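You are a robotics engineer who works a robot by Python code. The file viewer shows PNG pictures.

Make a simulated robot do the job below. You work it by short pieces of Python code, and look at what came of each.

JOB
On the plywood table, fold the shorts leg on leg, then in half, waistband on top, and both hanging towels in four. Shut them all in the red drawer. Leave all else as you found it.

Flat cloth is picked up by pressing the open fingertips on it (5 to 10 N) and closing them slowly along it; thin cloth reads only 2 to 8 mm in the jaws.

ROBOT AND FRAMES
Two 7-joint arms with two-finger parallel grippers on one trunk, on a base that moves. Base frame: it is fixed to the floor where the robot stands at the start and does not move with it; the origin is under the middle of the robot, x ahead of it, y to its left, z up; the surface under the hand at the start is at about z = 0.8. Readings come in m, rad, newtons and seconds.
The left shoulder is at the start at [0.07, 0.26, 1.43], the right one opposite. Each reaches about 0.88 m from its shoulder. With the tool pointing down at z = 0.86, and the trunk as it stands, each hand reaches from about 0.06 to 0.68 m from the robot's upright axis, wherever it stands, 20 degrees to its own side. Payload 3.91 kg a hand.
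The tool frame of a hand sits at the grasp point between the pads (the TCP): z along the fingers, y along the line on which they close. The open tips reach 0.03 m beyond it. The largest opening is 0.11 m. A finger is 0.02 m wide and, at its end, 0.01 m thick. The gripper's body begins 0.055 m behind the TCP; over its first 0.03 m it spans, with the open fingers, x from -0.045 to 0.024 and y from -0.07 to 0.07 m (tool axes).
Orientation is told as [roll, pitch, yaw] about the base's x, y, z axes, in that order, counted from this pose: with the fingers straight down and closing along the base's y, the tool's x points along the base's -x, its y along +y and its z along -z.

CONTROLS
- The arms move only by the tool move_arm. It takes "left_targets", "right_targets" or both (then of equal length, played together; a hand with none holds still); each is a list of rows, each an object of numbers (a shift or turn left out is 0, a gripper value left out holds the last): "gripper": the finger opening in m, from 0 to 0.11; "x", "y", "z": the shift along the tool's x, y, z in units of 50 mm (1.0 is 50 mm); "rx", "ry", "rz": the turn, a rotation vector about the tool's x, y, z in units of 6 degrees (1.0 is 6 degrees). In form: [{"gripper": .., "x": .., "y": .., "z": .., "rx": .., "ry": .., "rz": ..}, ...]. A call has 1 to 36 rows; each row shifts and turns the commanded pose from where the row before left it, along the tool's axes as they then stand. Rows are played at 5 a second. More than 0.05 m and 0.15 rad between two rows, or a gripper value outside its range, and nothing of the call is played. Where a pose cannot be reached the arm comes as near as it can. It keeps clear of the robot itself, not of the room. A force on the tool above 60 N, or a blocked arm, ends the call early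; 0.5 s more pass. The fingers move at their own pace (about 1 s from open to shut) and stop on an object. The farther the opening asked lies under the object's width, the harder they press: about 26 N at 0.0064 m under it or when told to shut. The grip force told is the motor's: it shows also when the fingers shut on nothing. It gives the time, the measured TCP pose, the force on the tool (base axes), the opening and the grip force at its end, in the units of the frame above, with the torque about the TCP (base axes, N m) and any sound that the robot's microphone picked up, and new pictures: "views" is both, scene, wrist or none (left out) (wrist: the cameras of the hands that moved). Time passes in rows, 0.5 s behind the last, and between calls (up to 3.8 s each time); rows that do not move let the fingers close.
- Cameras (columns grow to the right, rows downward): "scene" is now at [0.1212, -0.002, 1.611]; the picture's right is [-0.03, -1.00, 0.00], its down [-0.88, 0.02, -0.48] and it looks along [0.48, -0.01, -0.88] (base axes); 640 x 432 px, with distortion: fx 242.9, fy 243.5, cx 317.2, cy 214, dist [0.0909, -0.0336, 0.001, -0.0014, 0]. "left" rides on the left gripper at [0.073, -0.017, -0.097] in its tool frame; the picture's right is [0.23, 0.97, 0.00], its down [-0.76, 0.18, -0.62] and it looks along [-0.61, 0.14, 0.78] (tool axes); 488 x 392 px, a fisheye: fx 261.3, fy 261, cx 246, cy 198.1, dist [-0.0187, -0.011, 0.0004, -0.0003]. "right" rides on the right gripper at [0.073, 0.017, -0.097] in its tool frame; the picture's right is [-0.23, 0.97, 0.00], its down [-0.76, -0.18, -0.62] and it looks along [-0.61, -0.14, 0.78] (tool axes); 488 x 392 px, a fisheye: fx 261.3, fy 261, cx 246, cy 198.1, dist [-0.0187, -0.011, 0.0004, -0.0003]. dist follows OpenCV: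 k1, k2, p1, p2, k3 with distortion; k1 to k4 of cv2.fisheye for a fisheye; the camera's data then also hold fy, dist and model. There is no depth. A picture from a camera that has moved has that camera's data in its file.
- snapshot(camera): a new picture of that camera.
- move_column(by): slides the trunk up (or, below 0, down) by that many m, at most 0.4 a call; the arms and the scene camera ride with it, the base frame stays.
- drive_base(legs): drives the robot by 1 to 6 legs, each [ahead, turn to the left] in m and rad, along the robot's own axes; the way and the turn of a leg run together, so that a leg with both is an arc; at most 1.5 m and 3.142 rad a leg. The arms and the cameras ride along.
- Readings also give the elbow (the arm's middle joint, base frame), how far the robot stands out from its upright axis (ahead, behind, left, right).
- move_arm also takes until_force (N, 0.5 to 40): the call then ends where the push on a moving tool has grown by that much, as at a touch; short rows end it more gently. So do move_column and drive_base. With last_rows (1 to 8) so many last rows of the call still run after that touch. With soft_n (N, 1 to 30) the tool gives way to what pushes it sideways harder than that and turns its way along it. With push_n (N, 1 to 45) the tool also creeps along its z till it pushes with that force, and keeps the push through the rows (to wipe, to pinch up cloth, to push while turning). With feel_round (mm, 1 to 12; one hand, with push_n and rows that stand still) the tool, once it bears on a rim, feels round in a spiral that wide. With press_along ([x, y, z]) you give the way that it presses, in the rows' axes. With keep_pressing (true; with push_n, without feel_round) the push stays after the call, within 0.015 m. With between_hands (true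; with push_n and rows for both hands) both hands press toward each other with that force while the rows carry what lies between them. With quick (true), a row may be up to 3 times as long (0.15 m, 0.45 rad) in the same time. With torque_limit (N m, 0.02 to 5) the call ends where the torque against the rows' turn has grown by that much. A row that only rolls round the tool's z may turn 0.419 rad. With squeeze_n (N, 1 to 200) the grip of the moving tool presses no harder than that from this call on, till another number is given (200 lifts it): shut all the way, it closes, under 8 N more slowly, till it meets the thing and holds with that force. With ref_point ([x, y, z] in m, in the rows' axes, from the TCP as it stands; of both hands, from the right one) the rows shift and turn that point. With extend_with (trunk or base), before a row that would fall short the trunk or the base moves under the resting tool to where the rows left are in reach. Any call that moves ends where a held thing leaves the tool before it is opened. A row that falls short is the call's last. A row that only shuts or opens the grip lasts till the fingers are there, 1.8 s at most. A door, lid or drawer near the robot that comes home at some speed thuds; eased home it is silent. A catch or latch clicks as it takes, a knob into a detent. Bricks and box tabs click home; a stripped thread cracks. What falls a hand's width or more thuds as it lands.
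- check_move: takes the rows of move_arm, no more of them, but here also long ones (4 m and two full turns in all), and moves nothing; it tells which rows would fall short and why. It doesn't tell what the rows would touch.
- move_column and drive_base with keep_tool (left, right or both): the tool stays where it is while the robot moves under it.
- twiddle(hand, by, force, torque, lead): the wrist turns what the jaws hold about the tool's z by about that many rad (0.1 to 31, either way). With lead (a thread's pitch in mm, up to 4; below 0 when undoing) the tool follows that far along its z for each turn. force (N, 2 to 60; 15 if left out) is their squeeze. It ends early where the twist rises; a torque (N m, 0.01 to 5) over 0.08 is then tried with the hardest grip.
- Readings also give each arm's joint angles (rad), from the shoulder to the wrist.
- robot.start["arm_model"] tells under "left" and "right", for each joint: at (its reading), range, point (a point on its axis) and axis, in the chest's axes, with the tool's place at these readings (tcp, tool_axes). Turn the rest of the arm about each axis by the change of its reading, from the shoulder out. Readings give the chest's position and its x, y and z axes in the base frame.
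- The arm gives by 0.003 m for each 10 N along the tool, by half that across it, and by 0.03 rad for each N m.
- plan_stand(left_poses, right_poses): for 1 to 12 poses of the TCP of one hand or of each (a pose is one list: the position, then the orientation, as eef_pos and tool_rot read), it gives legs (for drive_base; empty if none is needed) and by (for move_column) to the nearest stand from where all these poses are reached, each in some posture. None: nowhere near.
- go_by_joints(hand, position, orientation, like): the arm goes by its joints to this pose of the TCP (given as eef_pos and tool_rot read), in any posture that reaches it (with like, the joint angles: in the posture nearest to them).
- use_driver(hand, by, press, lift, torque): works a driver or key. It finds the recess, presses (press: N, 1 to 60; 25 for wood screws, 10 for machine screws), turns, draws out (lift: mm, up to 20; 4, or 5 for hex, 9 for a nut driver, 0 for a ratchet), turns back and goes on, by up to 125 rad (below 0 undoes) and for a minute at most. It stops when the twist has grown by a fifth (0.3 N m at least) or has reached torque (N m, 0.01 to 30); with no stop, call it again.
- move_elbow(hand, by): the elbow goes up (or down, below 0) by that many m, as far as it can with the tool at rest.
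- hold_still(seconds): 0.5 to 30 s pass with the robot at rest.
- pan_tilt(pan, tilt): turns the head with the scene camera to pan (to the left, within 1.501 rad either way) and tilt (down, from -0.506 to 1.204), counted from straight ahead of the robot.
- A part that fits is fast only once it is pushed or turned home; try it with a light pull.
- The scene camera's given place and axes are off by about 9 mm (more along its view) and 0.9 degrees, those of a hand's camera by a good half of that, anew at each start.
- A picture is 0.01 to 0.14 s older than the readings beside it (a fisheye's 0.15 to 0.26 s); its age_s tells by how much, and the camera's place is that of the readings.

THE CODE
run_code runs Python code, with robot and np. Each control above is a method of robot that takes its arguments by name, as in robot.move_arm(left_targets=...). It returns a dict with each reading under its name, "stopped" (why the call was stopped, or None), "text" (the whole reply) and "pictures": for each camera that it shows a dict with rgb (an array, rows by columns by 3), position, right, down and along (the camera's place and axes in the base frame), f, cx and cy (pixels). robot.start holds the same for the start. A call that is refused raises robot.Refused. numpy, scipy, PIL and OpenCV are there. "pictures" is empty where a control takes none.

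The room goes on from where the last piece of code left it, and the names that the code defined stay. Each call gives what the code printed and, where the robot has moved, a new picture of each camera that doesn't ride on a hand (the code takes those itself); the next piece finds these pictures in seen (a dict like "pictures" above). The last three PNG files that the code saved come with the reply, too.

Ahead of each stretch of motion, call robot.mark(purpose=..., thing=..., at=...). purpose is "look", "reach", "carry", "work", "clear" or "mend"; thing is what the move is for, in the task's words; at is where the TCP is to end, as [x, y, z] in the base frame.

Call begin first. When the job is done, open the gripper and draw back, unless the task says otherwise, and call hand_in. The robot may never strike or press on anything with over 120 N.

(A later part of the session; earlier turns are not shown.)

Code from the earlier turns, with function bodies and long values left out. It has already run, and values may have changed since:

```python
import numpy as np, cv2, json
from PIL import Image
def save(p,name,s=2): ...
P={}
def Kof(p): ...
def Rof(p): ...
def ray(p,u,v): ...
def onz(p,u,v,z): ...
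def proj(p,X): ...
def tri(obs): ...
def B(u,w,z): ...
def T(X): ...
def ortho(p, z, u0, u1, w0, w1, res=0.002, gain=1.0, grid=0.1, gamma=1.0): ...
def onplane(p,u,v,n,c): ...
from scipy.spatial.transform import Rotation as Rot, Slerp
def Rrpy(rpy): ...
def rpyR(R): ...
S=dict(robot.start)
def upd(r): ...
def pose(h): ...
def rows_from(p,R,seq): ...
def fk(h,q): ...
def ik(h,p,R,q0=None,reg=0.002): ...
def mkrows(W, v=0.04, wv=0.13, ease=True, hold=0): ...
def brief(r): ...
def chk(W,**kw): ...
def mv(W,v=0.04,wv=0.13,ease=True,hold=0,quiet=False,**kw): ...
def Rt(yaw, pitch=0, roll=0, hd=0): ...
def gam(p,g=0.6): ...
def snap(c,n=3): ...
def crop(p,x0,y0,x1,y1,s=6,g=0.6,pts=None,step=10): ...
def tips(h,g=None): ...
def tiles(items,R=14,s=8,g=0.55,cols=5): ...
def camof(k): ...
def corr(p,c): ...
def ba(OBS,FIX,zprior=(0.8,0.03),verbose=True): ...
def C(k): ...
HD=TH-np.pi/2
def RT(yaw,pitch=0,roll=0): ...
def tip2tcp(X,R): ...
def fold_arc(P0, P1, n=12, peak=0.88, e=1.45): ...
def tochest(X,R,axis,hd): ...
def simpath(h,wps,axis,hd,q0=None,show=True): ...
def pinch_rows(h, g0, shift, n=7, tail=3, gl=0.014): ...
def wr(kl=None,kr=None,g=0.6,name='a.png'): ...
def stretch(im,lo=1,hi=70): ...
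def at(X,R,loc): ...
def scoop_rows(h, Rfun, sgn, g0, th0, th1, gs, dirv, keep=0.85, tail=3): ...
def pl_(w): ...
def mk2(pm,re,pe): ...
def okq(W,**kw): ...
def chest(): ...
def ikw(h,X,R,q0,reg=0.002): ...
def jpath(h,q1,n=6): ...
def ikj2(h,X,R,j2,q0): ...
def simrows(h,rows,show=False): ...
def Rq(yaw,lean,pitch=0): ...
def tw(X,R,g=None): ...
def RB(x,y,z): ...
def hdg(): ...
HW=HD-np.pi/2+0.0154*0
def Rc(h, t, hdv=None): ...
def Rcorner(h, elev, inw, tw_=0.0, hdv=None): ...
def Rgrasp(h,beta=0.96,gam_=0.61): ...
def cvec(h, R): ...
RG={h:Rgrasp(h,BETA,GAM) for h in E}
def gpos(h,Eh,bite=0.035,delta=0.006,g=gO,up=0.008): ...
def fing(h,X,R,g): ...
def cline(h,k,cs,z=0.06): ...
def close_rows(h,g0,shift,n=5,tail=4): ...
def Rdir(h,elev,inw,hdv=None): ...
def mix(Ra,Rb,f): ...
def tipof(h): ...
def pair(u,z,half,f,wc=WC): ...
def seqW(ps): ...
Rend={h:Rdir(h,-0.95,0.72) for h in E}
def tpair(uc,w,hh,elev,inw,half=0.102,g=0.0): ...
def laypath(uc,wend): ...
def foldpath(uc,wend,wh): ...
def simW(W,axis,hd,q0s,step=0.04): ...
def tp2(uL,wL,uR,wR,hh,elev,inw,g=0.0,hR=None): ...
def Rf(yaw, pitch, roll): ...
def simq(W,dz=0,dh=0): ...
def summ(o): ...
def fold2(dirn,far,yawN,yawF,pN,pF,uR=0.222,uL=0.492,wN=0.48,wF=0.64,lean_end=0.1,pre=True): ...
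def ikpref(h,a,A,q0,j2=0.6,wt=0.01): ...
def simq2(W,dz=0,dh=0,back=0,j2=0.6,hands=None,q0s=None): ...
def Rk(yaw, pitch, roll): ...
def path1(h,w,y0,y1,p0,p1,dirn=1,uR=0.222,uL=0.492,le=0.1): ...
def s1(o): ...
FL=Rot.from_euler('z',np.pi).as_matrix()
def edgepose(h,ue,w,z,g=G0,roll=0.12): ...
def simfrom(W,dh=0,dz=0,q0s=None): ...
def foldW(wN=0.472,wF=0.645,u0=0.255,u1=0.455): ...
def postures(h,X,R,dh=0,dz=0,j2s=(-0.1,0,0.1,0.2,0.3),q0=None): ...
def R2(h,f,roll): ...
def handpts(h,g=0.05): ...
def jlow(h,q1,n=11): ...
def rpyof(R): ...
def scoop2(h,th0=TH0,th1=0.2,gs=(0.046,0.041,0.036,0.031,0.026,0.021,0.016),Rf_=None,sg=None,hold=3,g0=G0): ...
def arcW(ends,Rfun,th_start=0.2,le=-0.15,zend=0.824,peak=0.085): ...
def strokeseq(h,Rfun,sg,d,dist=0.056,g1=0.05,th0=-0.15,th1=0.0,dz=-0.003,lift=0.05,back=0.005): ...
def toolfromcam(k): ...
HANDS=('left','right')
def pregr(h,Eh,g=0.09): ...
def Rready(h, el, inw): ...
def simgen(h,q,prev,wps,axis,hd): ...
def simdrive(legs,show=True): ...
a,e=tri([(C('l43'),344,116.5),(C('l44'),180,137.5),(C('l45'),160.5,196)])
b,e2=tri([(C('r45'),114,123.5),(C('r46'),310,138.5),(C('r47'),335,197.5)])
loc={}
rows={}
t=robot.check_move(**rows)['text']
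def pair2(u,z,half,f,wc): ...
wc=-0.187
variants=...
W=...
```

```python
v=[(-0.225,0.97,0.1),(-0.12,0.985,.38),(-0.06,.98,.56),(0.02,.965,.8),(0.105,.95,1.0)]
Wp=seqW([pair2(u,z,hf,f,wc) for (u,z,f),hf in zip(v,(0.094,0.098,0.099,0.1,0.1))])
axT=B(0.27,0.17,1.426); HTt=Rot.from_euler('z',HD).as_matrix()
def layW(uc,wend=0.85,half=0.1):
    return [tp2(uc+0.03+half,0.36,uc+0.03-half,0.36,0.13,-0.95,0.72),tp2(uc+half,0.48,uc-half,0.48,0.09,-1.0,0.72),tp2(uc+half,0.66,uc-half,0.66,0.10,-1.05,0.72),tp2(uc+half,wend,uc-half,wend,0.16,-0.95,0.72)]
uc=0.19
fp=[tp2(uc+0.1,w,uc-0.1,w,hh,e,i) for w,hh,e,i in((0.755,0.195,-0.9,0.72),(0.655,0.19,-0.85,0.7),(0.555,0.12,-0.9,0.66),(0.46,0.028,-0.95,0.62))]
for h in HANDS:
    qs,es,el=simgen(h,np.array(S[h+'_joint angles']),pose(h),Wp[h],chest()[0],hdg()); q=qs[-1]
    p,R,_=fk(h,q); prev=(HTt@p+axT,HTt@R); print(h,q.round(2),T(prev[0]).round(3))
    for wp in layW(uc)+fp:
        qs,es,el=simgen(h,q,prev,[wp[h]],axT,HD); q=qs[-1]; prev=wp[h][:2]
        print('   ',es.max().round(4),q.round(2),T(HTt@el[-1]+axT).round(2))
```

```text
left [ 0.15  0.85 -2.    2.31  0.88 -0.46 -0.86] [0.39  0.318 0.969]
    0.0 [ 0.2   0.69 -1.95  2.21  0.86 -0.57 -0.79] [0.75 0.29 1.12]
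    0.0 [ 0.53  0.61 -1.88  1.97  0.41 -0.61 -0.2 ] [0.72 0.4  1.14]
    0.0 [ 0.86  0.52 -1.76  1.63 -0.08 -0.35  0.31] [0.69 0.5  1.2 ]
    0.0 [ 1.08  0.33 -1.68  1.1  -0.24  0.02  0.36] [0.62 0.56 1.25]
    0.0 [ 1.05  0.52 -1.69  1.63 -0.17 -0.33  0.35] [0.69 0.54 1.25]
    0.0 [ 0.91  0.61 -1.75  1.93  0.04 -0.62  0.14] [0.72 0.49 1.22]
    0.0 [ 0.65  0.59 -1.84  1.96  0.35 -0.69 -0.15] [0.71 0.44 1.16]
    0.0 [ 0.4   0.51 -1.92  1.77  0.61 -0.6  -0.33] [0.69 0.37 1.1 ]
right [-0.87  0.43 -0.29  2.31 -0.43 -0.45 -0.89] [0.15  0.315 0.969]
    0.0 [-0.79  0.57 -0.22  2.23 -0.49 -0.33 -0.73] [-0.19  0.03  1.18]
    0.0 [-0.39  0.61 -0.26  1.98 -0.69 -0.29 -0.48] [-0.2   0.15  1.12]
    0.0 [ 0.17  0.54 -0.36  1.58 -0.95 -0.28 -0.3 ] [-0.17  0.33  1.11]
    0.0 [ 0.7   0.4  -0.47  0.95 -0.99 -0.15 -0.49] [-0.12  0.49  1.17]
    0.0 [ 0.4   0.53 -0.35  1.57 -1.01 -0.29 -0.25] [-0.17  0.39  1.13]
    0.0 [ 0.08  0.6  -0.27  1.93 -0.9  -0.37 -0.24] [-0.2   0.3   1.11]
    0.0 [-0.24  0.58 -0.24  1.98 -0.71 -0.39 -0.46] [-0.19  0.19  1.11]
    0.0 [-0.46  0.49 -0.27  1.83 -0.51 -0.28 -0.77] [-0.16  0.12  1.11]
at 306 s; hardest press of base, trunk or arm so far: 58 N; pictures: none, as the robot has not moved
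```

```python
if chk(Wp,v=0.03):
    robot.mark(purpose='carry',thing='white towel',at=[float(x) for x in Wp['left'][-1][0]])
    mv(Wp,v=0.03); print(S['stands out'])
    P['s45']=snap('scene'); wr('l47','r49',g=0.8)
```

```text
19 rows: every row is in reach
stopped: None
left T [ 0.118  -0.068   0.9676] rpy [0.759, -0.564, 1.677] F [-1.5, -0.4, 2.0] open 0.0031 grip 25.7 elbowT [0.1702 0.3347 1.153 ] q [0.164, 0.838, -2.025, 2.306, 0.908, -0.461, -0.864]
right T [ 0.1183 -0.3072  0.9671] rpy [-0.764, -0.566, -0.518] F [0.8, -1.6, -1.0] open 0.0031 grip 24.7 elbowT [ 0.4377 -0.6005  1.18  ] q [-0.876, 0.426, -0.279, 2.3, -0.438, -0.438, -0.897]
base [0.1215, 0.3042, -2.554] chest [ 0.2649 -0.189   1.4257] t 310.2
  + left joints allow a turn about the tool's z of : [2.094, -3.84]
  + right joints allow a turn about the tool's z of : [3.84, -2.094]
  + hardest press of base, trunk or arm so far : 58 N
  + stops so far : 2
[0.28, 0.28, 0.6, 0.48]
at 311 s; hardest press of base, trunk or arm so far: 58 N; pictures: scene, a.png
```

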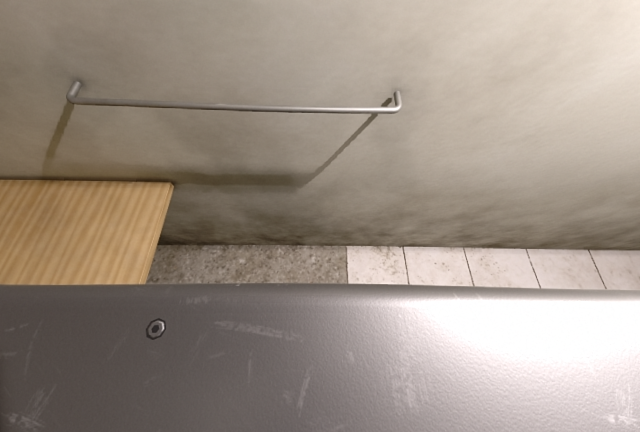

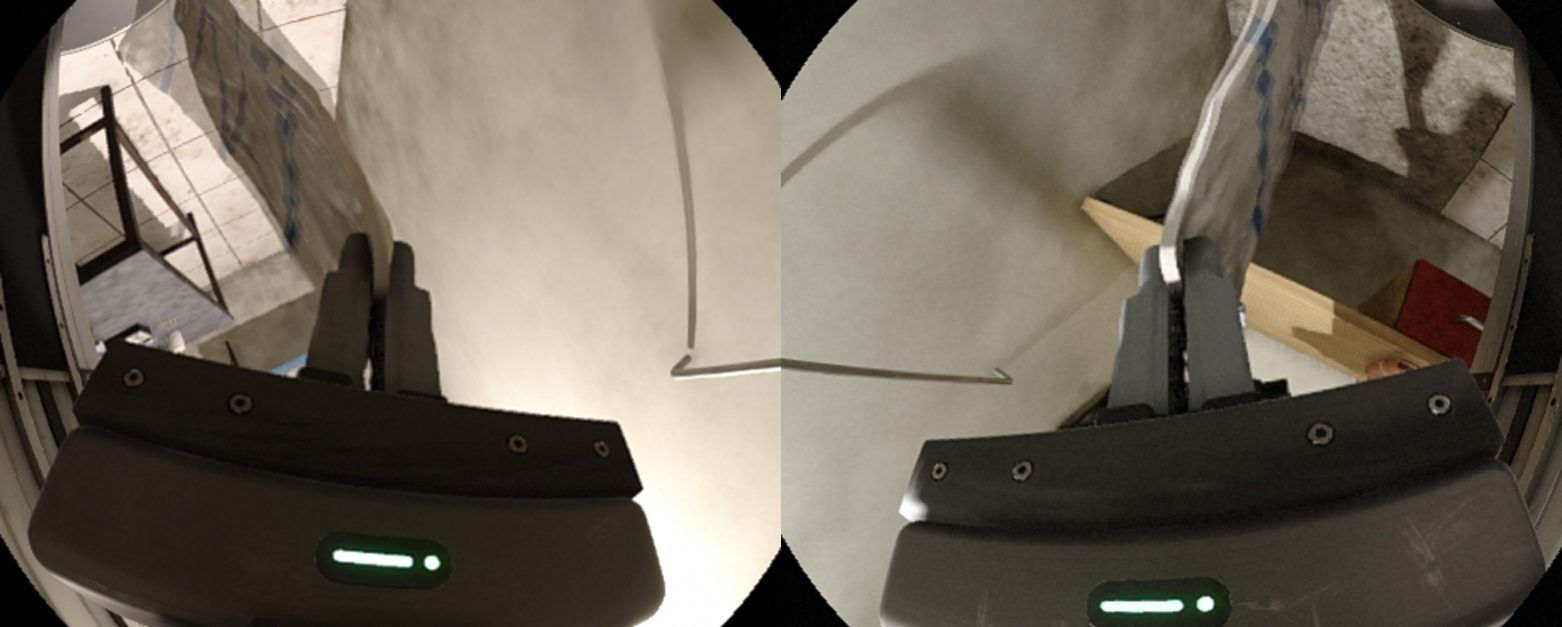

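```python
p,R=pose('right')
qs=postures('right',p,R,j2s=(0.3,0.2,0.12))
for q in qs[1:]:
    jpath('right',q,5)
    qq=q; pp,RR,_=fk('right',qq); prev=(HTt@pp+axT,HTt@RR); out=[]
    for wp in layW(uc)+fp:
        q_,es,el=simgen('right',qq,prev,[wp['right']],axT,HD); qq=q_[-1]; prev=wp['right'][:2]; out.append((round(es.max(),4),round(qq[1],2),round(qq[4],2),T(HTt@el[-1]+axT).round(2).tolist()))
    print(out)
```

```text
0.3 0.0 [-0.9   0.3  -0.13  2.3  -0.63 -0.44 -0.9 ] [ 0.46 -0.56  1.18]
   0.2 0.0 [-0.91  0.2  -0.01  2.3  -0.78 -0.44 -0.9 ] [ 0.46 -0.53  1.17]
   0.12 0.0 [-0.91  0.12  0.07  2.3  -0.9  -0.44 -0.9 ] [ 0.47 -0.5   1.17]
[ 0.118 -0.307  0.967] z [-0.44  0.66 -0.61] elb [ 0.44 -0.6   1.18]
[ 0.116 -0.306  0.968] z [-0.44  0.66 -0.6 ] elb [ 0.45 -0.58  1.18]
[ 0.115 -0.306  0.968] z [-0.44  0.66 -0.6 ] elb [ 0.45 -0.56  1.18]
[ 0.116 -0.306  0.968] z [-0.44  0.66 -0.61] elb [ 0.46 -0.55  1.17]
[ 0.118 -0.307  0.967] z [-0.44  0.66 -0.61] elb [ 0.46 -0.53  1.17]
[(np.float64(0.0), np.float64(0.33), np.float64(-0.83), [-0.12, 0.0, 1.16]), (np.float64(0.0), np.float64(0.42), np.float64(-0.96), [-0.14, 0.13, 1.1]), (np.float64(0.0), np.float64(0.41), np.float64(-1.12), [-0.14, 0.32, 1.08]), (np.float64(0.0), np.float64(0.33), np.float64(-1.07), [-0.1, 0.49, 1.16]), (np.float64(0.0), np.float64(0.41), np.float64(-1.17), [-0.14, 0.39, 1.11]), (np.float64(0.0), np.float64(0.44), np.float64(-1.12), [-0.15, 0.29, 1.09]), (np.float64(0.0), np.float64(0.39), np.float64(-0.97), [-0.13, 0.18, 1.08]), (np.float64(0.0), np.float64(0.3), np.float64(-0.78), [-0.1, 0.09, 1.09])]
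[ 0.118 -0.307  0.967] z [-0.44  0.66 -0.61] elb [ 0.44 -0.6   1.18]
[ 0.114 -0.305  0.969] z [-0.44  0.66 -0.6 ] elb [ 0.45 -0.58  1.18]
[ 0.113 -0.305  0.969] z [-0.44  0.67 -0.6 ] elb [ 0.46 -0.55  1.17]
[ 0.114 -0.306  0.968] z [-0.44  0.66 -0.6 ] elb [ 0.46 -0.53  1.17]
[ 0.118 -0.307  0.967] z [-0.44  0.66 -0.61] elb [ 0.47 -0.5   1.17]
[(np.float64(0.0), np.float64(0.26), np.float64(-0.94), [-0.09, -0.0, 1.15]), (np.float64(0.0), np.float64(0.35), np.float64(-1.05), [-0.12, 0.13, 1.09]), (np.float64(0.0), np.float64(0.36), np.float64(-1.18), [-0.12, 0.32, 1.08]), (np.float64(0.0), np.float64(0.3), np.float64(-1.1), [-0.1, 0.49, 1.16]), (np.float64(0.0), np.float64(0.36), np.float64(-1.23), [-0.12, 0.39, 1.1]), (np.float64(0.0), np.float64(0.38), np.float64(-1.2), [-0.13, 0.29, 1.08]), (np.float64(0.0), np.float64(0.32), np.float64(-1.06), [-0.11, 0.18, 1.07]), (np.float64(0.0), np.float64(0.23), np.float64(-0.86), [-0.08, 0.09, 1.09])]
at 311 s; hardest press of base, trunk or arm so far: 58 N; pictures: none, as the robot has not moved
```

```python
q=postures('right',p,R,j2s=(0.16,))[0]
robot.mark(purpose='carry',thing='white towel',at=[float(x) for x in B(0.39,0.32,0.968)])
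r=upd(robot.go_by_joints(hand='right',position=[float(x) for x in p],orientation=rpyof(R),like=[float(x) for x in q])); brief(r); print(S['stands out'])
if S['stands out'][3]<0.42 and S['right_opening']>0.002 and S['left_opening']>0.002:
    turn=HD-hdg()
    legs=[[0,turn*0.99],[0.362,0]]; simdrive(legs)
    r=upd(robot.drive_base(legs=legs)); brief(r); print(S['stands out'],hdg()-HD)
    P['s46']=snap('scene'); wr('l48','r50',g=0.7)
    Image.fromarray(ortho(C('s46'),0.812,-0.35,0.95,0.3,1.15,0.0012,gamma=0.6)).save('b.png')
```

```text
0.16 0.0 [-0.91  0.16  0.03  2.3  -0.84 -0.44 -0.9 ] [ 0.47 -0.51  1.17]
stopped: None
left T [ 0.1179 -0.0682  0.9678] rpy [0.759, -0.562, 1.677] F [-1.3, -0.4, 2.1] open 0.0031 grip 26.0 elbowT [0.171  0.3352 1.153 ] q [0.164, 0.838, -2.025, 2.306, 0.908, -0.461, -0.867]
right T [ 0.1181 -0.3071  0.967 ] rpy [-0.768, -0.567, -0.515] F [1.2, -0.7, -1.4] open 0.0031 grip 25.1 elbowT [ 0.4658 -0.519   1.173 ] q [-0.911, 0.176, 0.01, 2.299, -0.813, -0.438, -0.901]
base [0.1215, 0.3042, -2.554] chest [ 0.2649 -0.1895  1.4256] t 312.7
  + hardest press of base, trunk or arm so far : 58 N
  + stops so far : 2
[0.28, 0.28, 0.6, 0.39]
end [ 0.259  0.172 -0.016] u range 0.259 0.265
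stopped: None
left T [0.376  0.3163 0.9683] rpy [0.761, -0.562, -3.065] F [0.7, -1.0, 2.2] open 0.0031 grip 26.2 elbowT [0.7802 0.2766 1.153 ] q [0.161, 0.84, -2.023, 2.307, 0.908, -0.459, -0.867]
right T [0.1369 0.3092 0.9671] rpy [-0.768, -0.567, 1.023] F [1.0, 0.9, -1.4] open 0.0031 grip 24.7 elbowT [-0.0649 -0.0433  1.173 ] q [-0.911, 0.176, 0.009, 2.299, -0.81, -0.438, -0.899]
base [0.3083, 0.0036, -1.016] chest [0.2589 0.1649 1.4255] t 319.1
  + hardest press of base, trunk or arm so far : 58 N
  + stops so far : 2
[0.28, 0.28, 0.6, 0.38] -0.017359337814566334
at 320 s; hardest press of base, trunk or arm so far: 58 N; pictures: scene, a.png, b.png
```

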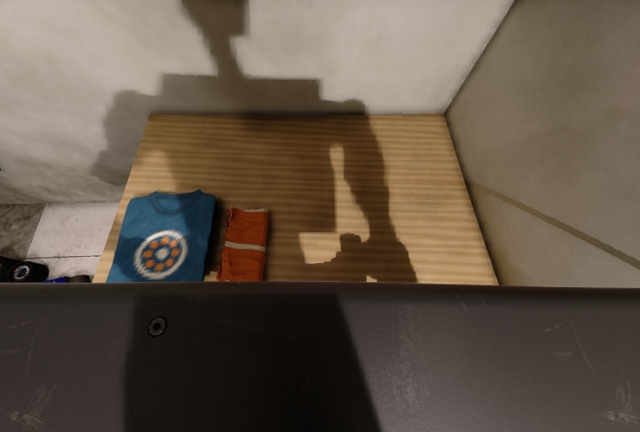

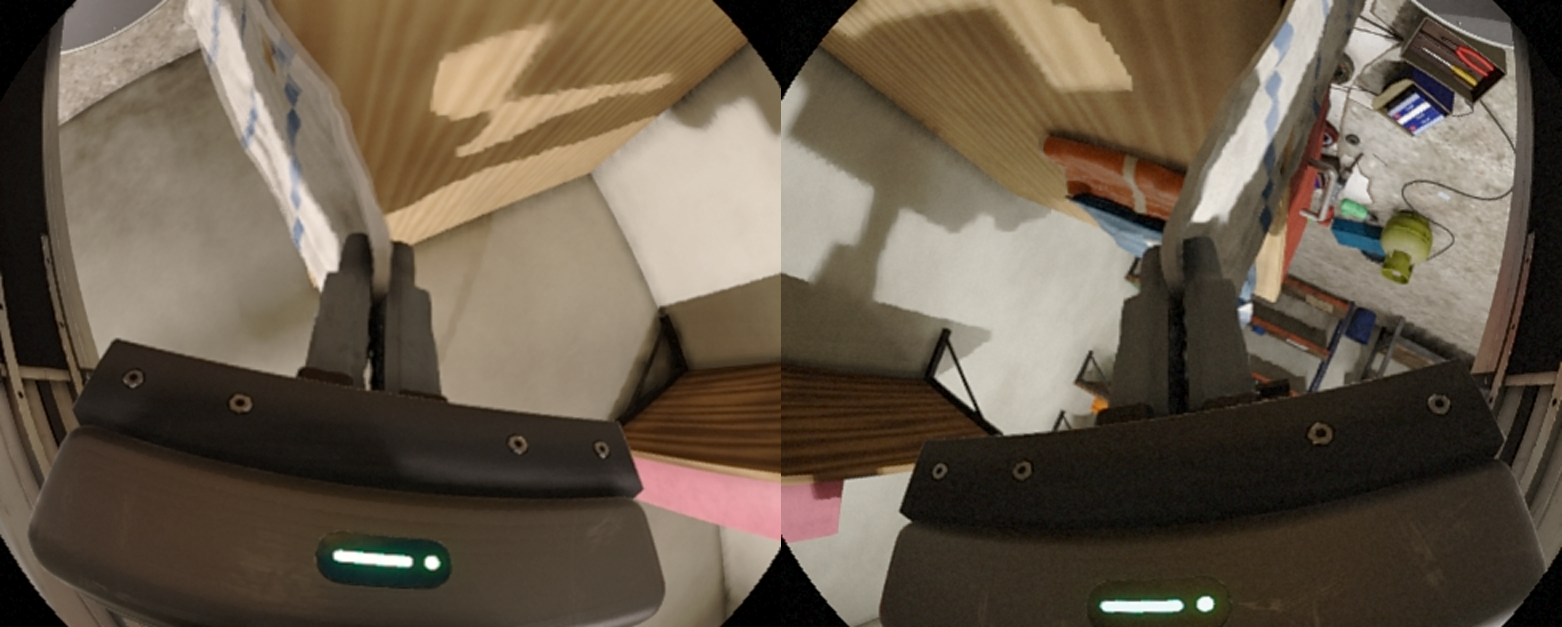

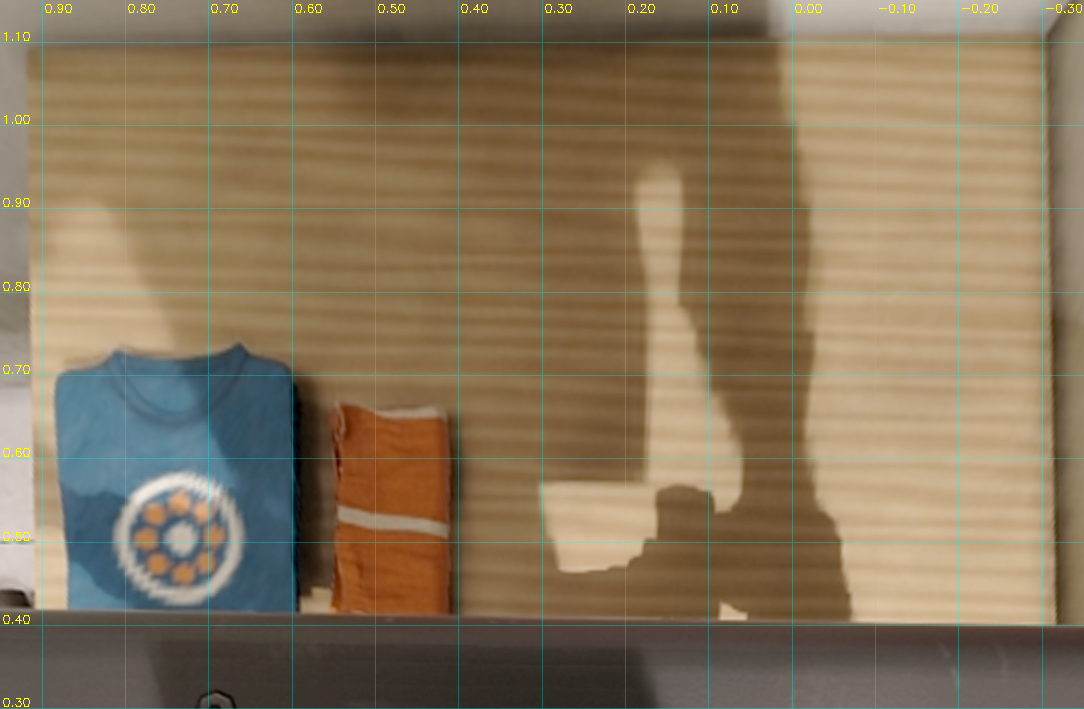

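```python
uc=0.185; hf=0.1
ps=[tp2(uc+0.015+hf,0.345,uc+0.015-hf,0.345,0.135,-0.95,0.72),tp2(uc+hf,0.47,uc-hf,0.47,0.09,-1.0,0.72),tp2(uc+hf,0.66,uc-hf,0.66,0.10,-1.05,0.72),tp2(uc+hf,0.84,uc-hf,0.84,0.16,-0.95,0.72)]
W=seqW(ps); rows=mkrows(W,v=0.033)
for h in HANDS: qs,els=simrows(h,rows[h+'_targets'])
print(els.round(2)[::2].tolist())
if chk(W,v=0.033) and els[:,0].min()>-0.17:
    robot.mark(purpose='carry',thing='white towel',at=[float(x) for x in W['left'][-1][0]])
    r=mv(W,v=0.033)
    P['s47']=snap('scene',5); wr('l49','r51',g=0.7)
    Image.fromarray(ortho(C('s47'),0.803,-0.05,0.6,0.35,0.95,0.0008,gamma=0.8)).save('b.png')
    Image.fromarray(crop(P['s47'],280,120,410,185,s=9,g=0.7,pts=proj(C('s47'),np.array([tipof(h) for h in HANDS])))).save('c.png')
```

```text
left sim: minJ2 0.38 J5 -0.22 0.95 J6 -0.63 -0.0 err 0.0 elbow u 0.62 0.76 zmin 1.11
right sim: minJ2 0.23 J5 -1.13 -0.83 J6 -0.41 -0.31 err 0.0 elbow u -0.15 -0.08 zmin 1.07
[[-0.08, -0.04, 1.17], [-0.13, 0.0, 1.15], [-0.14, 0.06, 1.12], [-0.15, 0.13, 1.09], [-0.15, 0.19, 1.08], [-0.14, 0.26, 1.07], [-0.14, 0.33, 1.08], [-0.13, 0.38, 1.1], [-0.12, 0.44, 1.13], [-0.11, 0.48, 1.16]]
19 rows: every row is in reach
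stopped: None
left T [0.3041 0.8291 0.9775] rpy [0.756, -0.571, -3.035] F [0.8, -0.8, 2.2] open 0.0031 grip 26.2 elbowT [0.6223 0.5639 1.253 ] q [1.087, 0.375, -1.712, 1.155, -0.213, 0.005, 0.393]
right T [0.065  0.829  0.9772] rpy [-0.759, -0.567, 1.049] F [1.2, 1.0, -0.8] open 0.0031 grip 24.2 elbowT [-0.1121  0.4793  1.158 ] q [0.667, 0.304, -0.274, 0.916, -1.07, -0.291, -0.621]
base [0.3083, 0.0035, -1.016] chest [0.2589 0.1677 1.4256] t 327.9
  + left joints allow a turn about the tool's z of : [4.014, -4.189]
  + right joints allow a turn about the tool's z of : [4.887, -3.84]
  + hardest press of base, trunk or arm so far : 58 N
  + stops so far : 2
at 328 s; hardest press of base, trunk or arm so far: 58 N; pictures: scene, a.png, b.png, c.png
```

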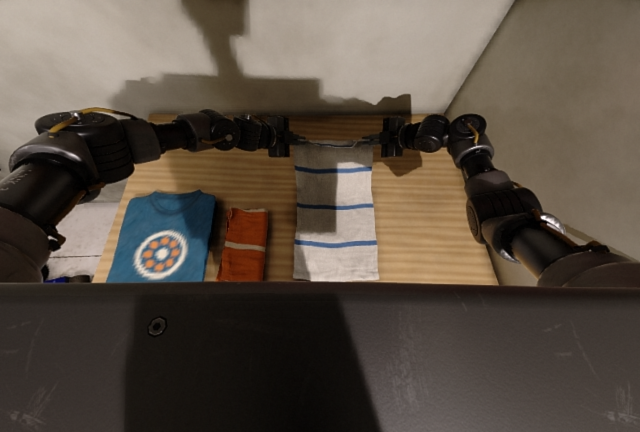

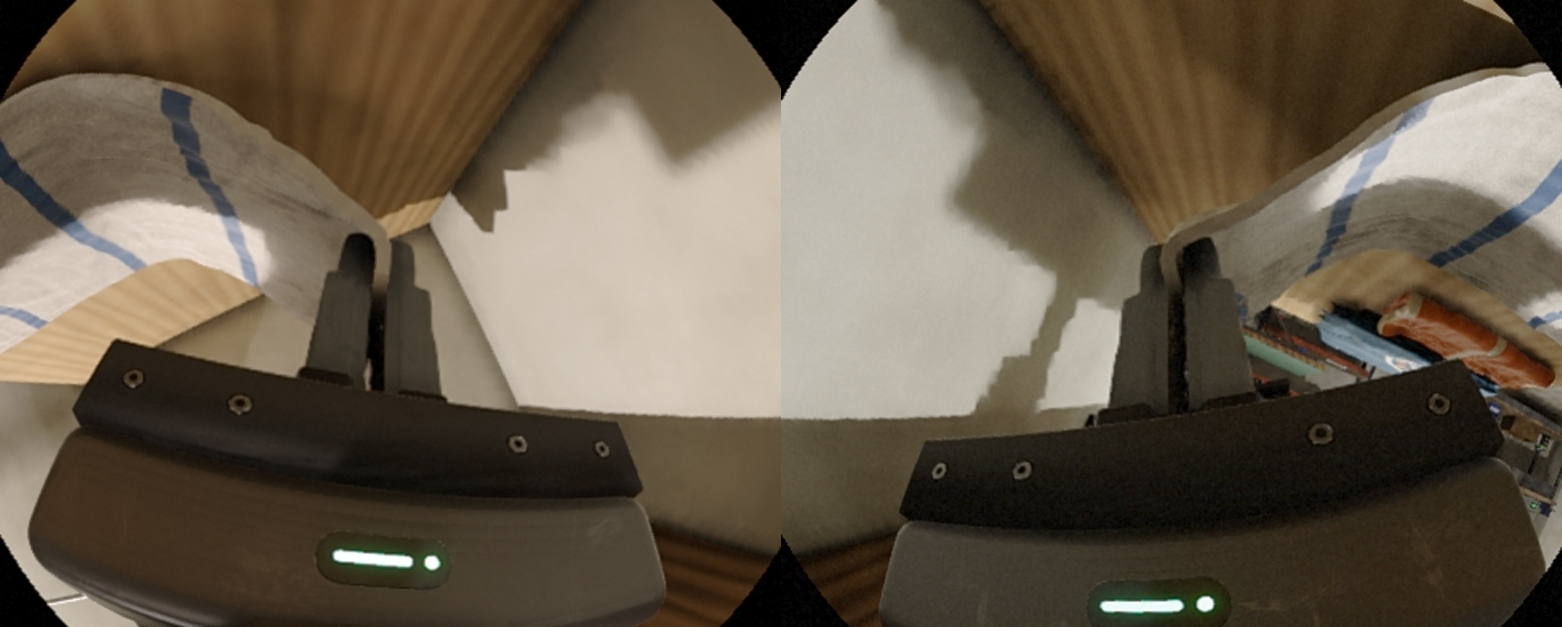

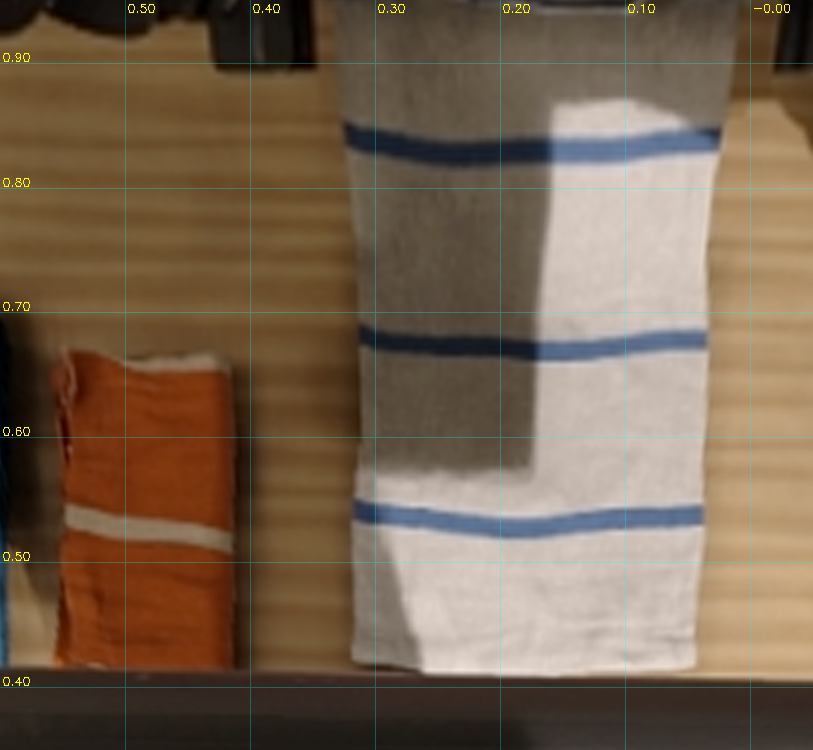

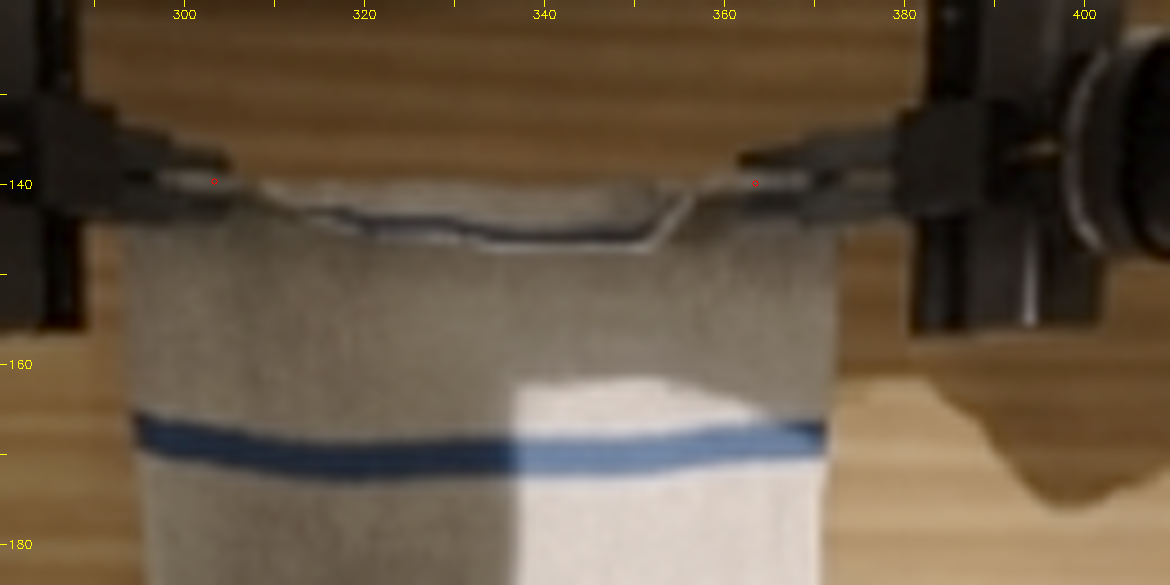

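```python
ps=[tp2(0.283,0.745,0.081,0.743,0.195,-0.9,0.72),tp2(0.283,0.645,0.078,0.642,0.19,-0.88,0.69),tp2(0.284,0.535,0.076,0.531,0.12,-0.95,0.63),tp2(0.285,0.443,0.076,0.438,0.027,-1.03,0.56)]
W=seqW(ps); rows=mkrows(W,v=0.03)
for h in HANDS: qs,els=simrows(h,rows[h+'_targets'])
p,R,_=W['left'][-1]; print([T(x).round(3).tolist() for x in p+handpts('left',0.003)@R.T])
if chk(W,v=0.03) and els[:,0].min()>-0.17:
    robot.mark(purpose='work',thing='white towel',at=[float(x) for x in W['left'][-1][0]])
    r=mv(W,v=0.03)
    P['s48']=snap('scene',4); wr('l50','r52',g=0.8)
    Image.fromarray(ortho(C('s48'),0.806,-0.05,0.6,0.35,0.8,0.0006,gamma=0.8)).save('b.png')
```

```text
left sim: minJ2 0.41 J5 -0.21 0.57 J6 -0.76 -0.05 err 0.0 elbow u 0.64 0.72 zmin 1.11
right sim: minJ2 0.28 J5 -1.17 -0.76 J6 -0.52 -0.32 err 0.0 elbow u -0.16 -0.1 zmin 1.08
[[0.35, 0.474, 0.914], [0.353, 0.354, 0.842], [0.292, 0.454, 0.945], [0.295, 0.334, 0.873], [0.434, 0.428, 0.873], [0.435, 0.386, 0.847], [0.293, 0.456, 0.828], [0.294, 0.436, 0.817], [0.276, 0.45, 0.837], [0.277, 0.43, 0.826]]
17 rows: every row is in reach
stopped: None
left T [0.3    0.4298 0.8479] rpy [0.621, -0.477, -2.906] F [-2.6, -3.1, 2.8] open 0.0031 grip 25.8 elbowT [0.6782 0.3749 1.108 ] q [0.422, 0.518, -1.95, 1.831, 0.581, -0.702, -0.281]
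right T [0.0619 0.4226 0.8491] rpy [-0.621, -0.478, 0.867] F [4.4, 2.6, -1.2] open 0.0031 grip 25.1 elbowT [-0.0948  0.0708  1.095 ] q [-0.538, 0.253, 0.021, 1.876, -0.787, -0.475, -0.855]
base [0.3083, 0.0035, -1.016] chest [0.2586 0.1677 1.4255] t 332.2
  + left joints allow a turn about the tool's z of : [2.967, -4.189]
  + right joints allow a turn about the tool's z of : [4.014, -2.443]
  + hardest press of base, trunk or arm so far : 58 N
  + stops so far : 2
at 332 s; hardest press of base, trunk or arm so far: 58 N; pictures: scene, a.png, b.png
```

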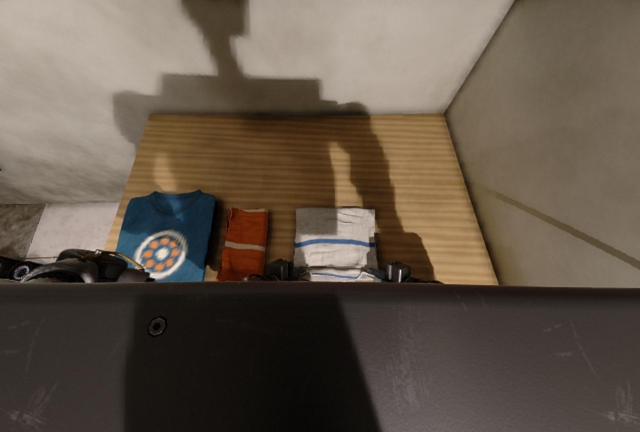

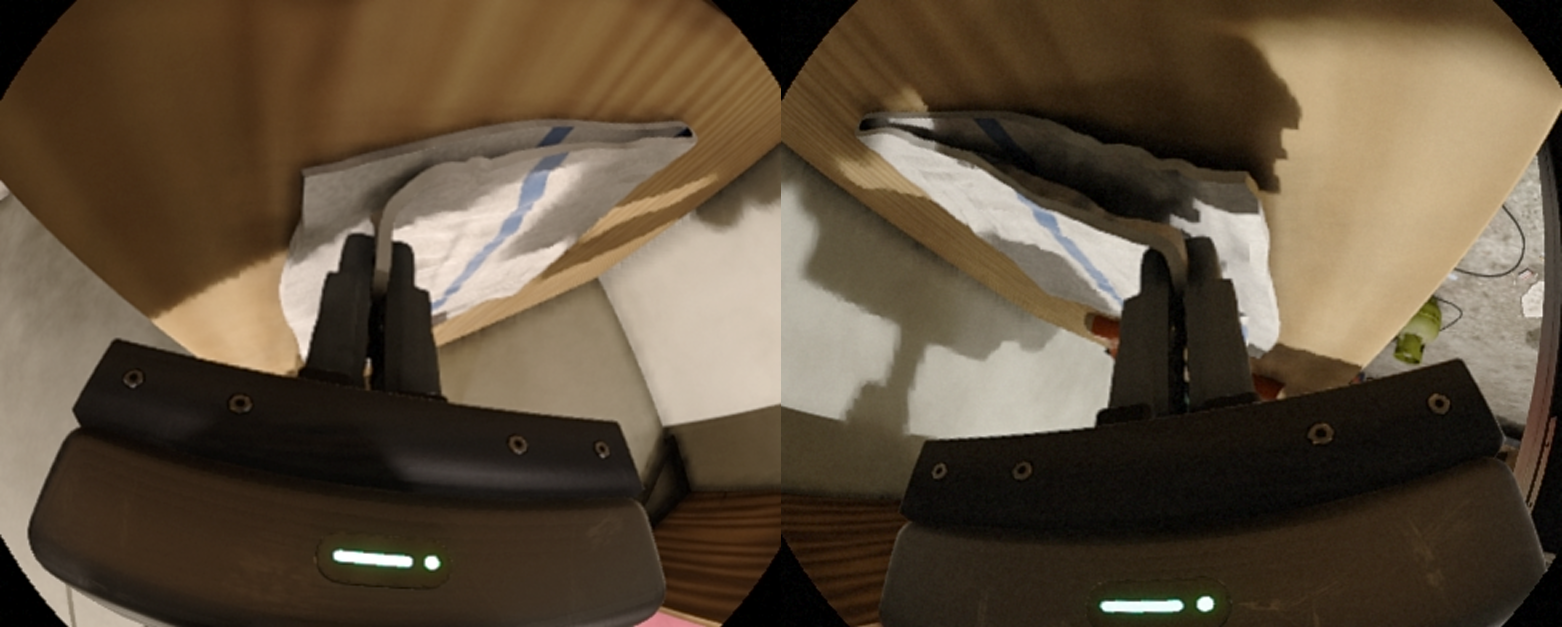

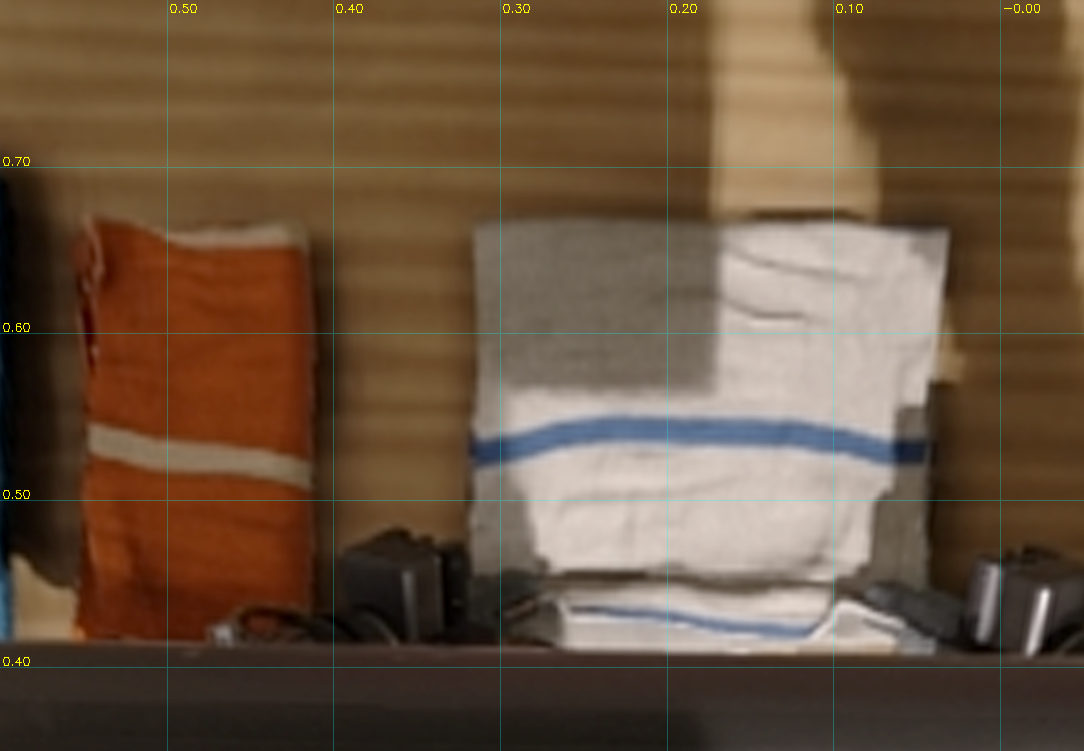

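```python
cl,cr=C('l50'),C('r52')
print(T(onz(cl,303/1.6,173/1.6,0.803)),T(onz(cr,(1252-781)/1.6,176/1.6,0.803)),[T(tipof(h)) for h in HANDS])
a0=tp2(0.282,0.443,0.078,0.438,0.025,-1.0,0.56,0.0)
a1=tp2(0.282,0.443,0.078,0.438,0.025,-1.0,0.56,0.022)
a2=tp2(0.303,0.413,0.057,0.408,0.041,-1.0,0.56,0.022)
a3=tp2(0.325,0.39,0.035,0.385,0.12,-1.0,0.56,0.05)
rows={}
for h in HANDS:
    p,R=pose(h)
    def ip(a,b,f,g): return (a[0]+(b[0]-a[0])*f,mix(a[1],b[1],f),g)
    seq=[a0[h],a1[h],a1[h],a1[h],ip(a1[h],a2[h],0.25,0.022),ip(a1[h],a2[h],0.6,0.022),a2[h],ip(a2[h],a3[h],0.35,0.03),ip(a2[h],a3[h],0.75,0.05),a3[h]]
    rows[h+'_targets']=rows_from(p,R,seq); qs,els=simrows(h,rows[h+'_targets'])
t=robot.check_move(**rows)['text']; print(t)
if t.startswith('every') and els[:,0].min()>-0.18:
    robot.mark(purpose='clear',thing='white towel',at=[float(x) for x in a3['left'][0]])
    r=upd(robot.move_arm(**rows)); brief(r); print(S['stands out'])
    P['s49']=snap('scene'); wr('l51','r53',g=0.8)
    Image.fromarray(np.hstack([ortho(C(k),0.806,-0.02,0.38,0.36,0.74,0.0006,gamma=0.8,grid=0.05) for k in('l51','r53')])).save('c.png')
```

```text
[0.3167 0.4225 0.803 ] [0.0493 0.4174 0.803 ] [array([0.2836, 0.4425, 0.8262]), array([0.0777, 0.4361, 0.8274])]
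left sim: minJ2 0.51 J5 0.63 0.98 J6 -0.79 -0.69 err 0.0 elbow u 0.67 0.72 zmin 1.1
right sim: minJ2 0.24 J5 -0.86 -0.76 J6 -0.46 -0.41 err 0.0 elbow u -0.15 -0.09 zmin 1.1
every row is in reach
stopped: None
left T [0.3427 0.3772 0.9413] rpy [0.642, -0.454, -2.904] F [1.1, -1.4, 2.7] open 0.0502 grip 0.2 elbowT [0.7228 0.3191 1.116 ] q [0.272, 0.649, -1.974, 2.238, 1.004, -0.803, -0.838]
right T [0.0196 0.3717 0.9423] rpy [-0.639, -0.461, 0.873] F [0.2, 0.4, -0.8] open 0.0502 grip 0.1 elbowT [-0.1505  0.0132  1.154 ] q [-0.763, 0.4, 0.164, 2.243, -0.876, -0.454, -0.604]
base [0.3083, 0.0035, -1.016] chest [0.2588 0.1674 1.4258] t 334.9
  + left joints allow a turn about the tool's z of : [2.094, -3.84]
  + right joints allow a turn about the tool's z of : [3.491, -2.269]
  + hardest press of base, trunk or arm so far : 58 N
  + stops so far : 2
[0.28, 0.28, 0.54, 0.48]
at 335 s; hardest press of base, trunk or arm so far: 58 N; pictures: scene, a.png, c.png
```

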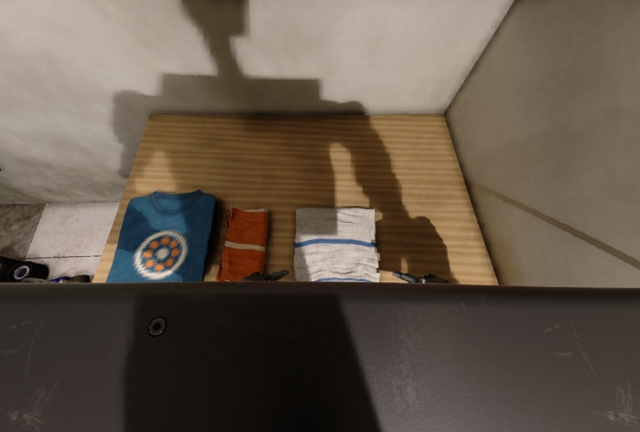

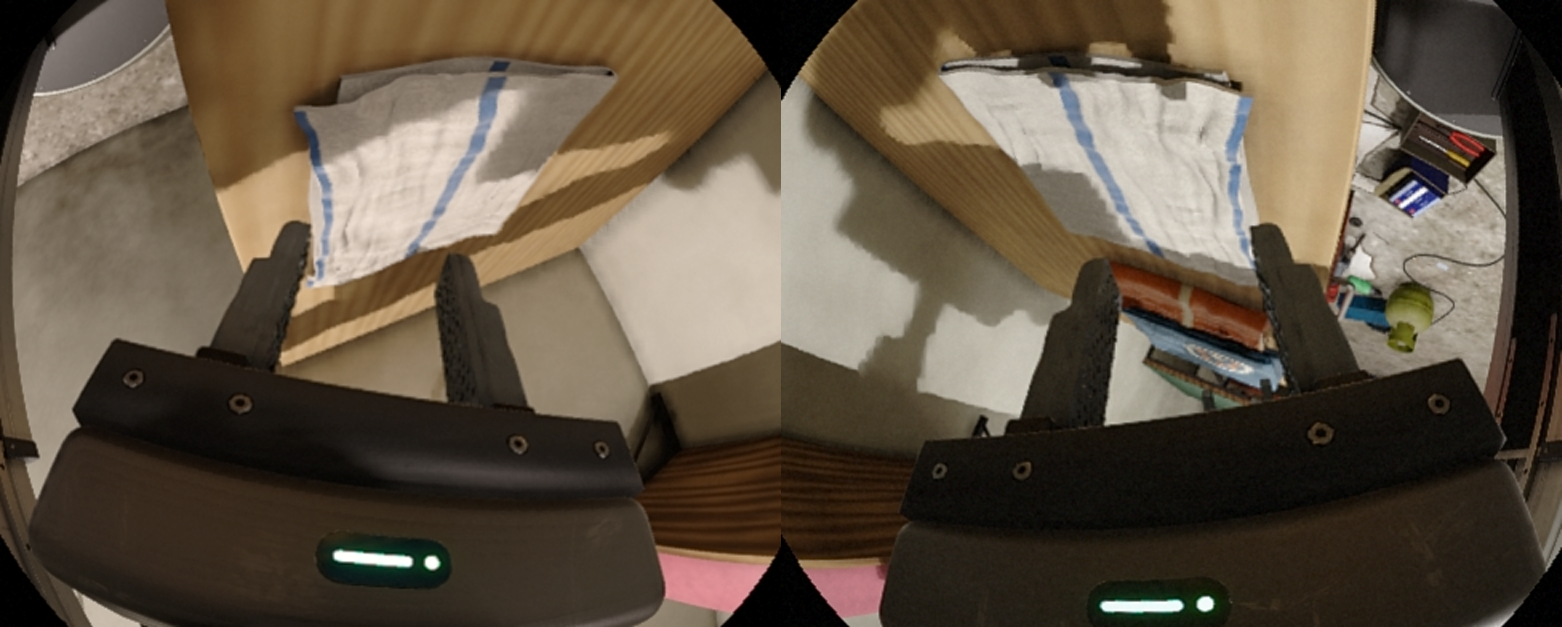

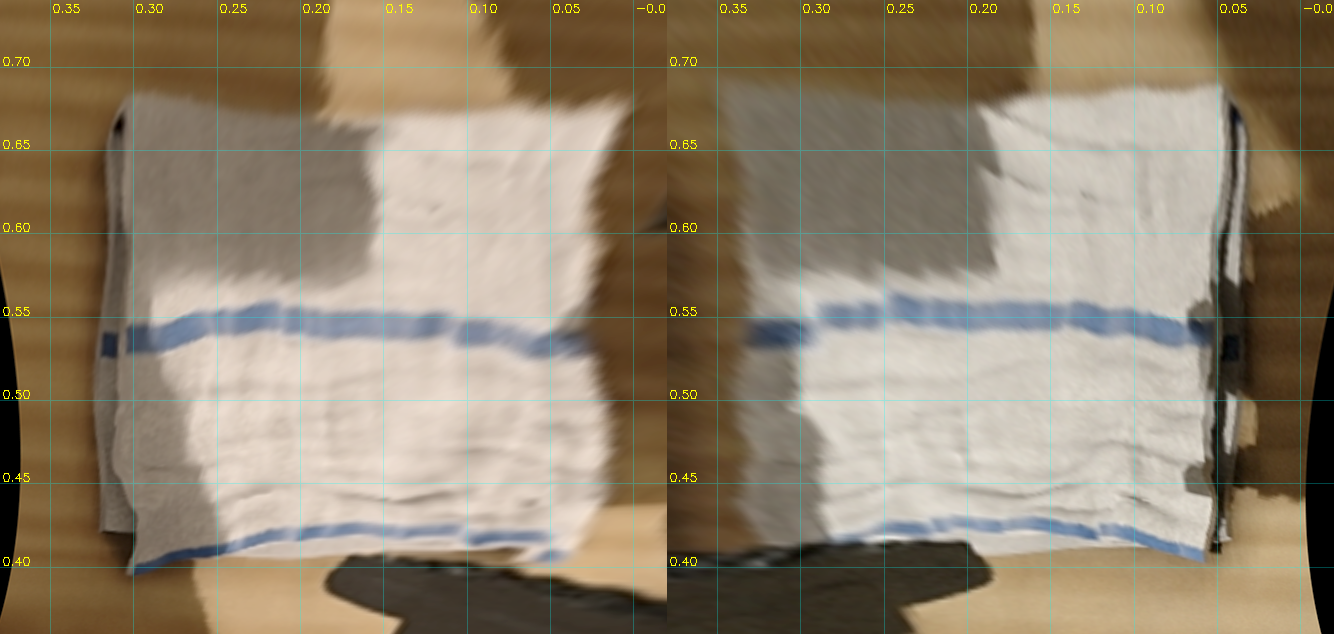

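```python
def R2(h,f,roll):   # left-to-right fold; roll>0 leans the fingers toward the cloth (right)
    if h=='right': return Rk(0.42-0.5*f,-0.64,-roll)
    return Rk(-0.2+0.2*f,-0.45,-roll)@FL
def foldW(wN=0.458,wF=0.628,ue=0.327,u0=0.287,u1=0.087):
    W={}
    for h,w in(('right',wN),('left',wF)):
        W[h]=[edgepose(h,ue,w,0.87),edgepose(h,ue,w,0.805)]
        for f,z,r in[(0.2,0.87,0.1),(0.5,0.895,0),(0.8,0.87,-0.1),(1,0.825,-0.15)]:
            W[h].append(tw(B(u0+(u1-u0)*f,w,z),R2(h,f,r),0.0))
        W[h].append(tw(B(u1-0.075,w,0.83),R2(h,1,0.2),0.0))
    return W
for dh in(-0.35,-0.42):
    o=simfrom({'left':foldW()['left']},dh); print(dh,'left',o['left'][1].max().round(4)); print(o['left'][3].round(2))
    qR=postures('right',*foldW()['right'][0][:2],dh,j2s=(-0.1,-0.05),q0=[0.2,-0.05,-1.7,1.6,1.0,-1.1,-0.1])
    o=simfrom({'right':foldW()['right']},dh,q0s={'right':qR[1]}); print(o['right'][3].round(2),o['right'][2][:,0].min())
```

```text
-0.35 left 0.0
[[ 1.06  0.6  -2.08  1.97 -0.56 -1.09 -0.42]
 [ 1.    0.52 -2.24  1.76 -0.22 -1.01 -0.61]
 [ 1.    0.43 -1.9   1.84 -0.92 -1.09 -0.17]
 [ 1.03  0.16 -1.78  1.66 -1.46 -1.    0.28]
 [ 1.01 -0.08 -1.79  1.25 -1.41 -0.92  0.17]
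 [ 0.94 -0.27 -1.87  0.81 -1.18 -0.82 -0.1 ]
 [ 0.98 -0.2  -1.93  0.98 -0.79 -0.79 -0.12]]
   -0.1 0.0 [-0.07 -0.1  -1.41  1.6   0.96 -0.93 -0.43] [0.06 0.14 1.05]
   -0.05 0.0 [ 0.26 -0.05 -1.83  1.59  1.01 -1.16  0.03] [0.01 0.24 1.06]
[[ 0.26 -0.05 -1.83  1.59  1.01 -1.16  0.03]
 [ 0.17 -0.04 -1.71  1.38  0.73 -0.95  0.22]
 [ 0.25  0.05 -1.82  1.7   1.16 -1.14 -0.04]
 [ 0.27  0.17 -1.77  1.89  1.3  -1.18 -0.06]
 [ 0.22  0.37 -1.61  1.92  0.87 -1.08  0.42]
 [ 0.19  0.45 -1.52  1.81  0.62 -0.93  0.74]
 [ 0.25  0.41 -1.66  1.76  1.19 -1.08  0.16]] -0.16217677064255606
-0.42 left 0.0
[[ 1.03  0.67 -2.09  2.01 -0.5  -1.13 -0.44]
 [ 0.98  0.58 -2.25  1.8  -0.15 -1.04 -0.62]
 [ 0.96  0.51 -1.86  1.88 -0.94 -1.13 -0.13]
 [ 1.06  0.2  -1.86  1.72 -1.47 -0.97  0.42]
 [ 1.04 -0.03 -1.85  1.33 -1.43 -0.87  0.31]
 [ 0.98 -0.2  -1.92  0.91 -1.23 -0.78  0.06]
 [ 1.01 -0.14 -1.97  1.06 -0.83 -0.8   0.02]]
   -0.1 0.0 [-0.02 -0.1  -1.48  1.57  0.91 -0.97 -0.36] [0.06 0.15 1.05]
   -0.05 0.0 [ 0.27 -0.07 -1.83  1.58  0.89 -1.16  0.09] [0.   0.23 1.06]
[[ 0.27 -0.07 -1.83  1.58  0.89 -1.16  0.09]
 [ 0.18 -0.06 -1.72  1.36  0.66 -0.94  0.24]
 [ 0.27  0.04 -1.84  1.69  1.04 -1.15  0.04]
 [ 0.3   0.16 -1.78  1.88  1.15 -1.2   0.05]
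 [ 0.22  0.35 -1.57  1.9   0.73 -1.08  0.46]
 [ 0.18  0.42 -1.46  1.79  0.51 -0.92  0.73]
 [ 0.27  0.39 -1.65  1.74  1.08 -1.08  0.2 ]] -0.15201598517287856
at 335 s; hardest press of base, trunk or arm so far: 58 N; pictures: none, as the robot has not moved
```

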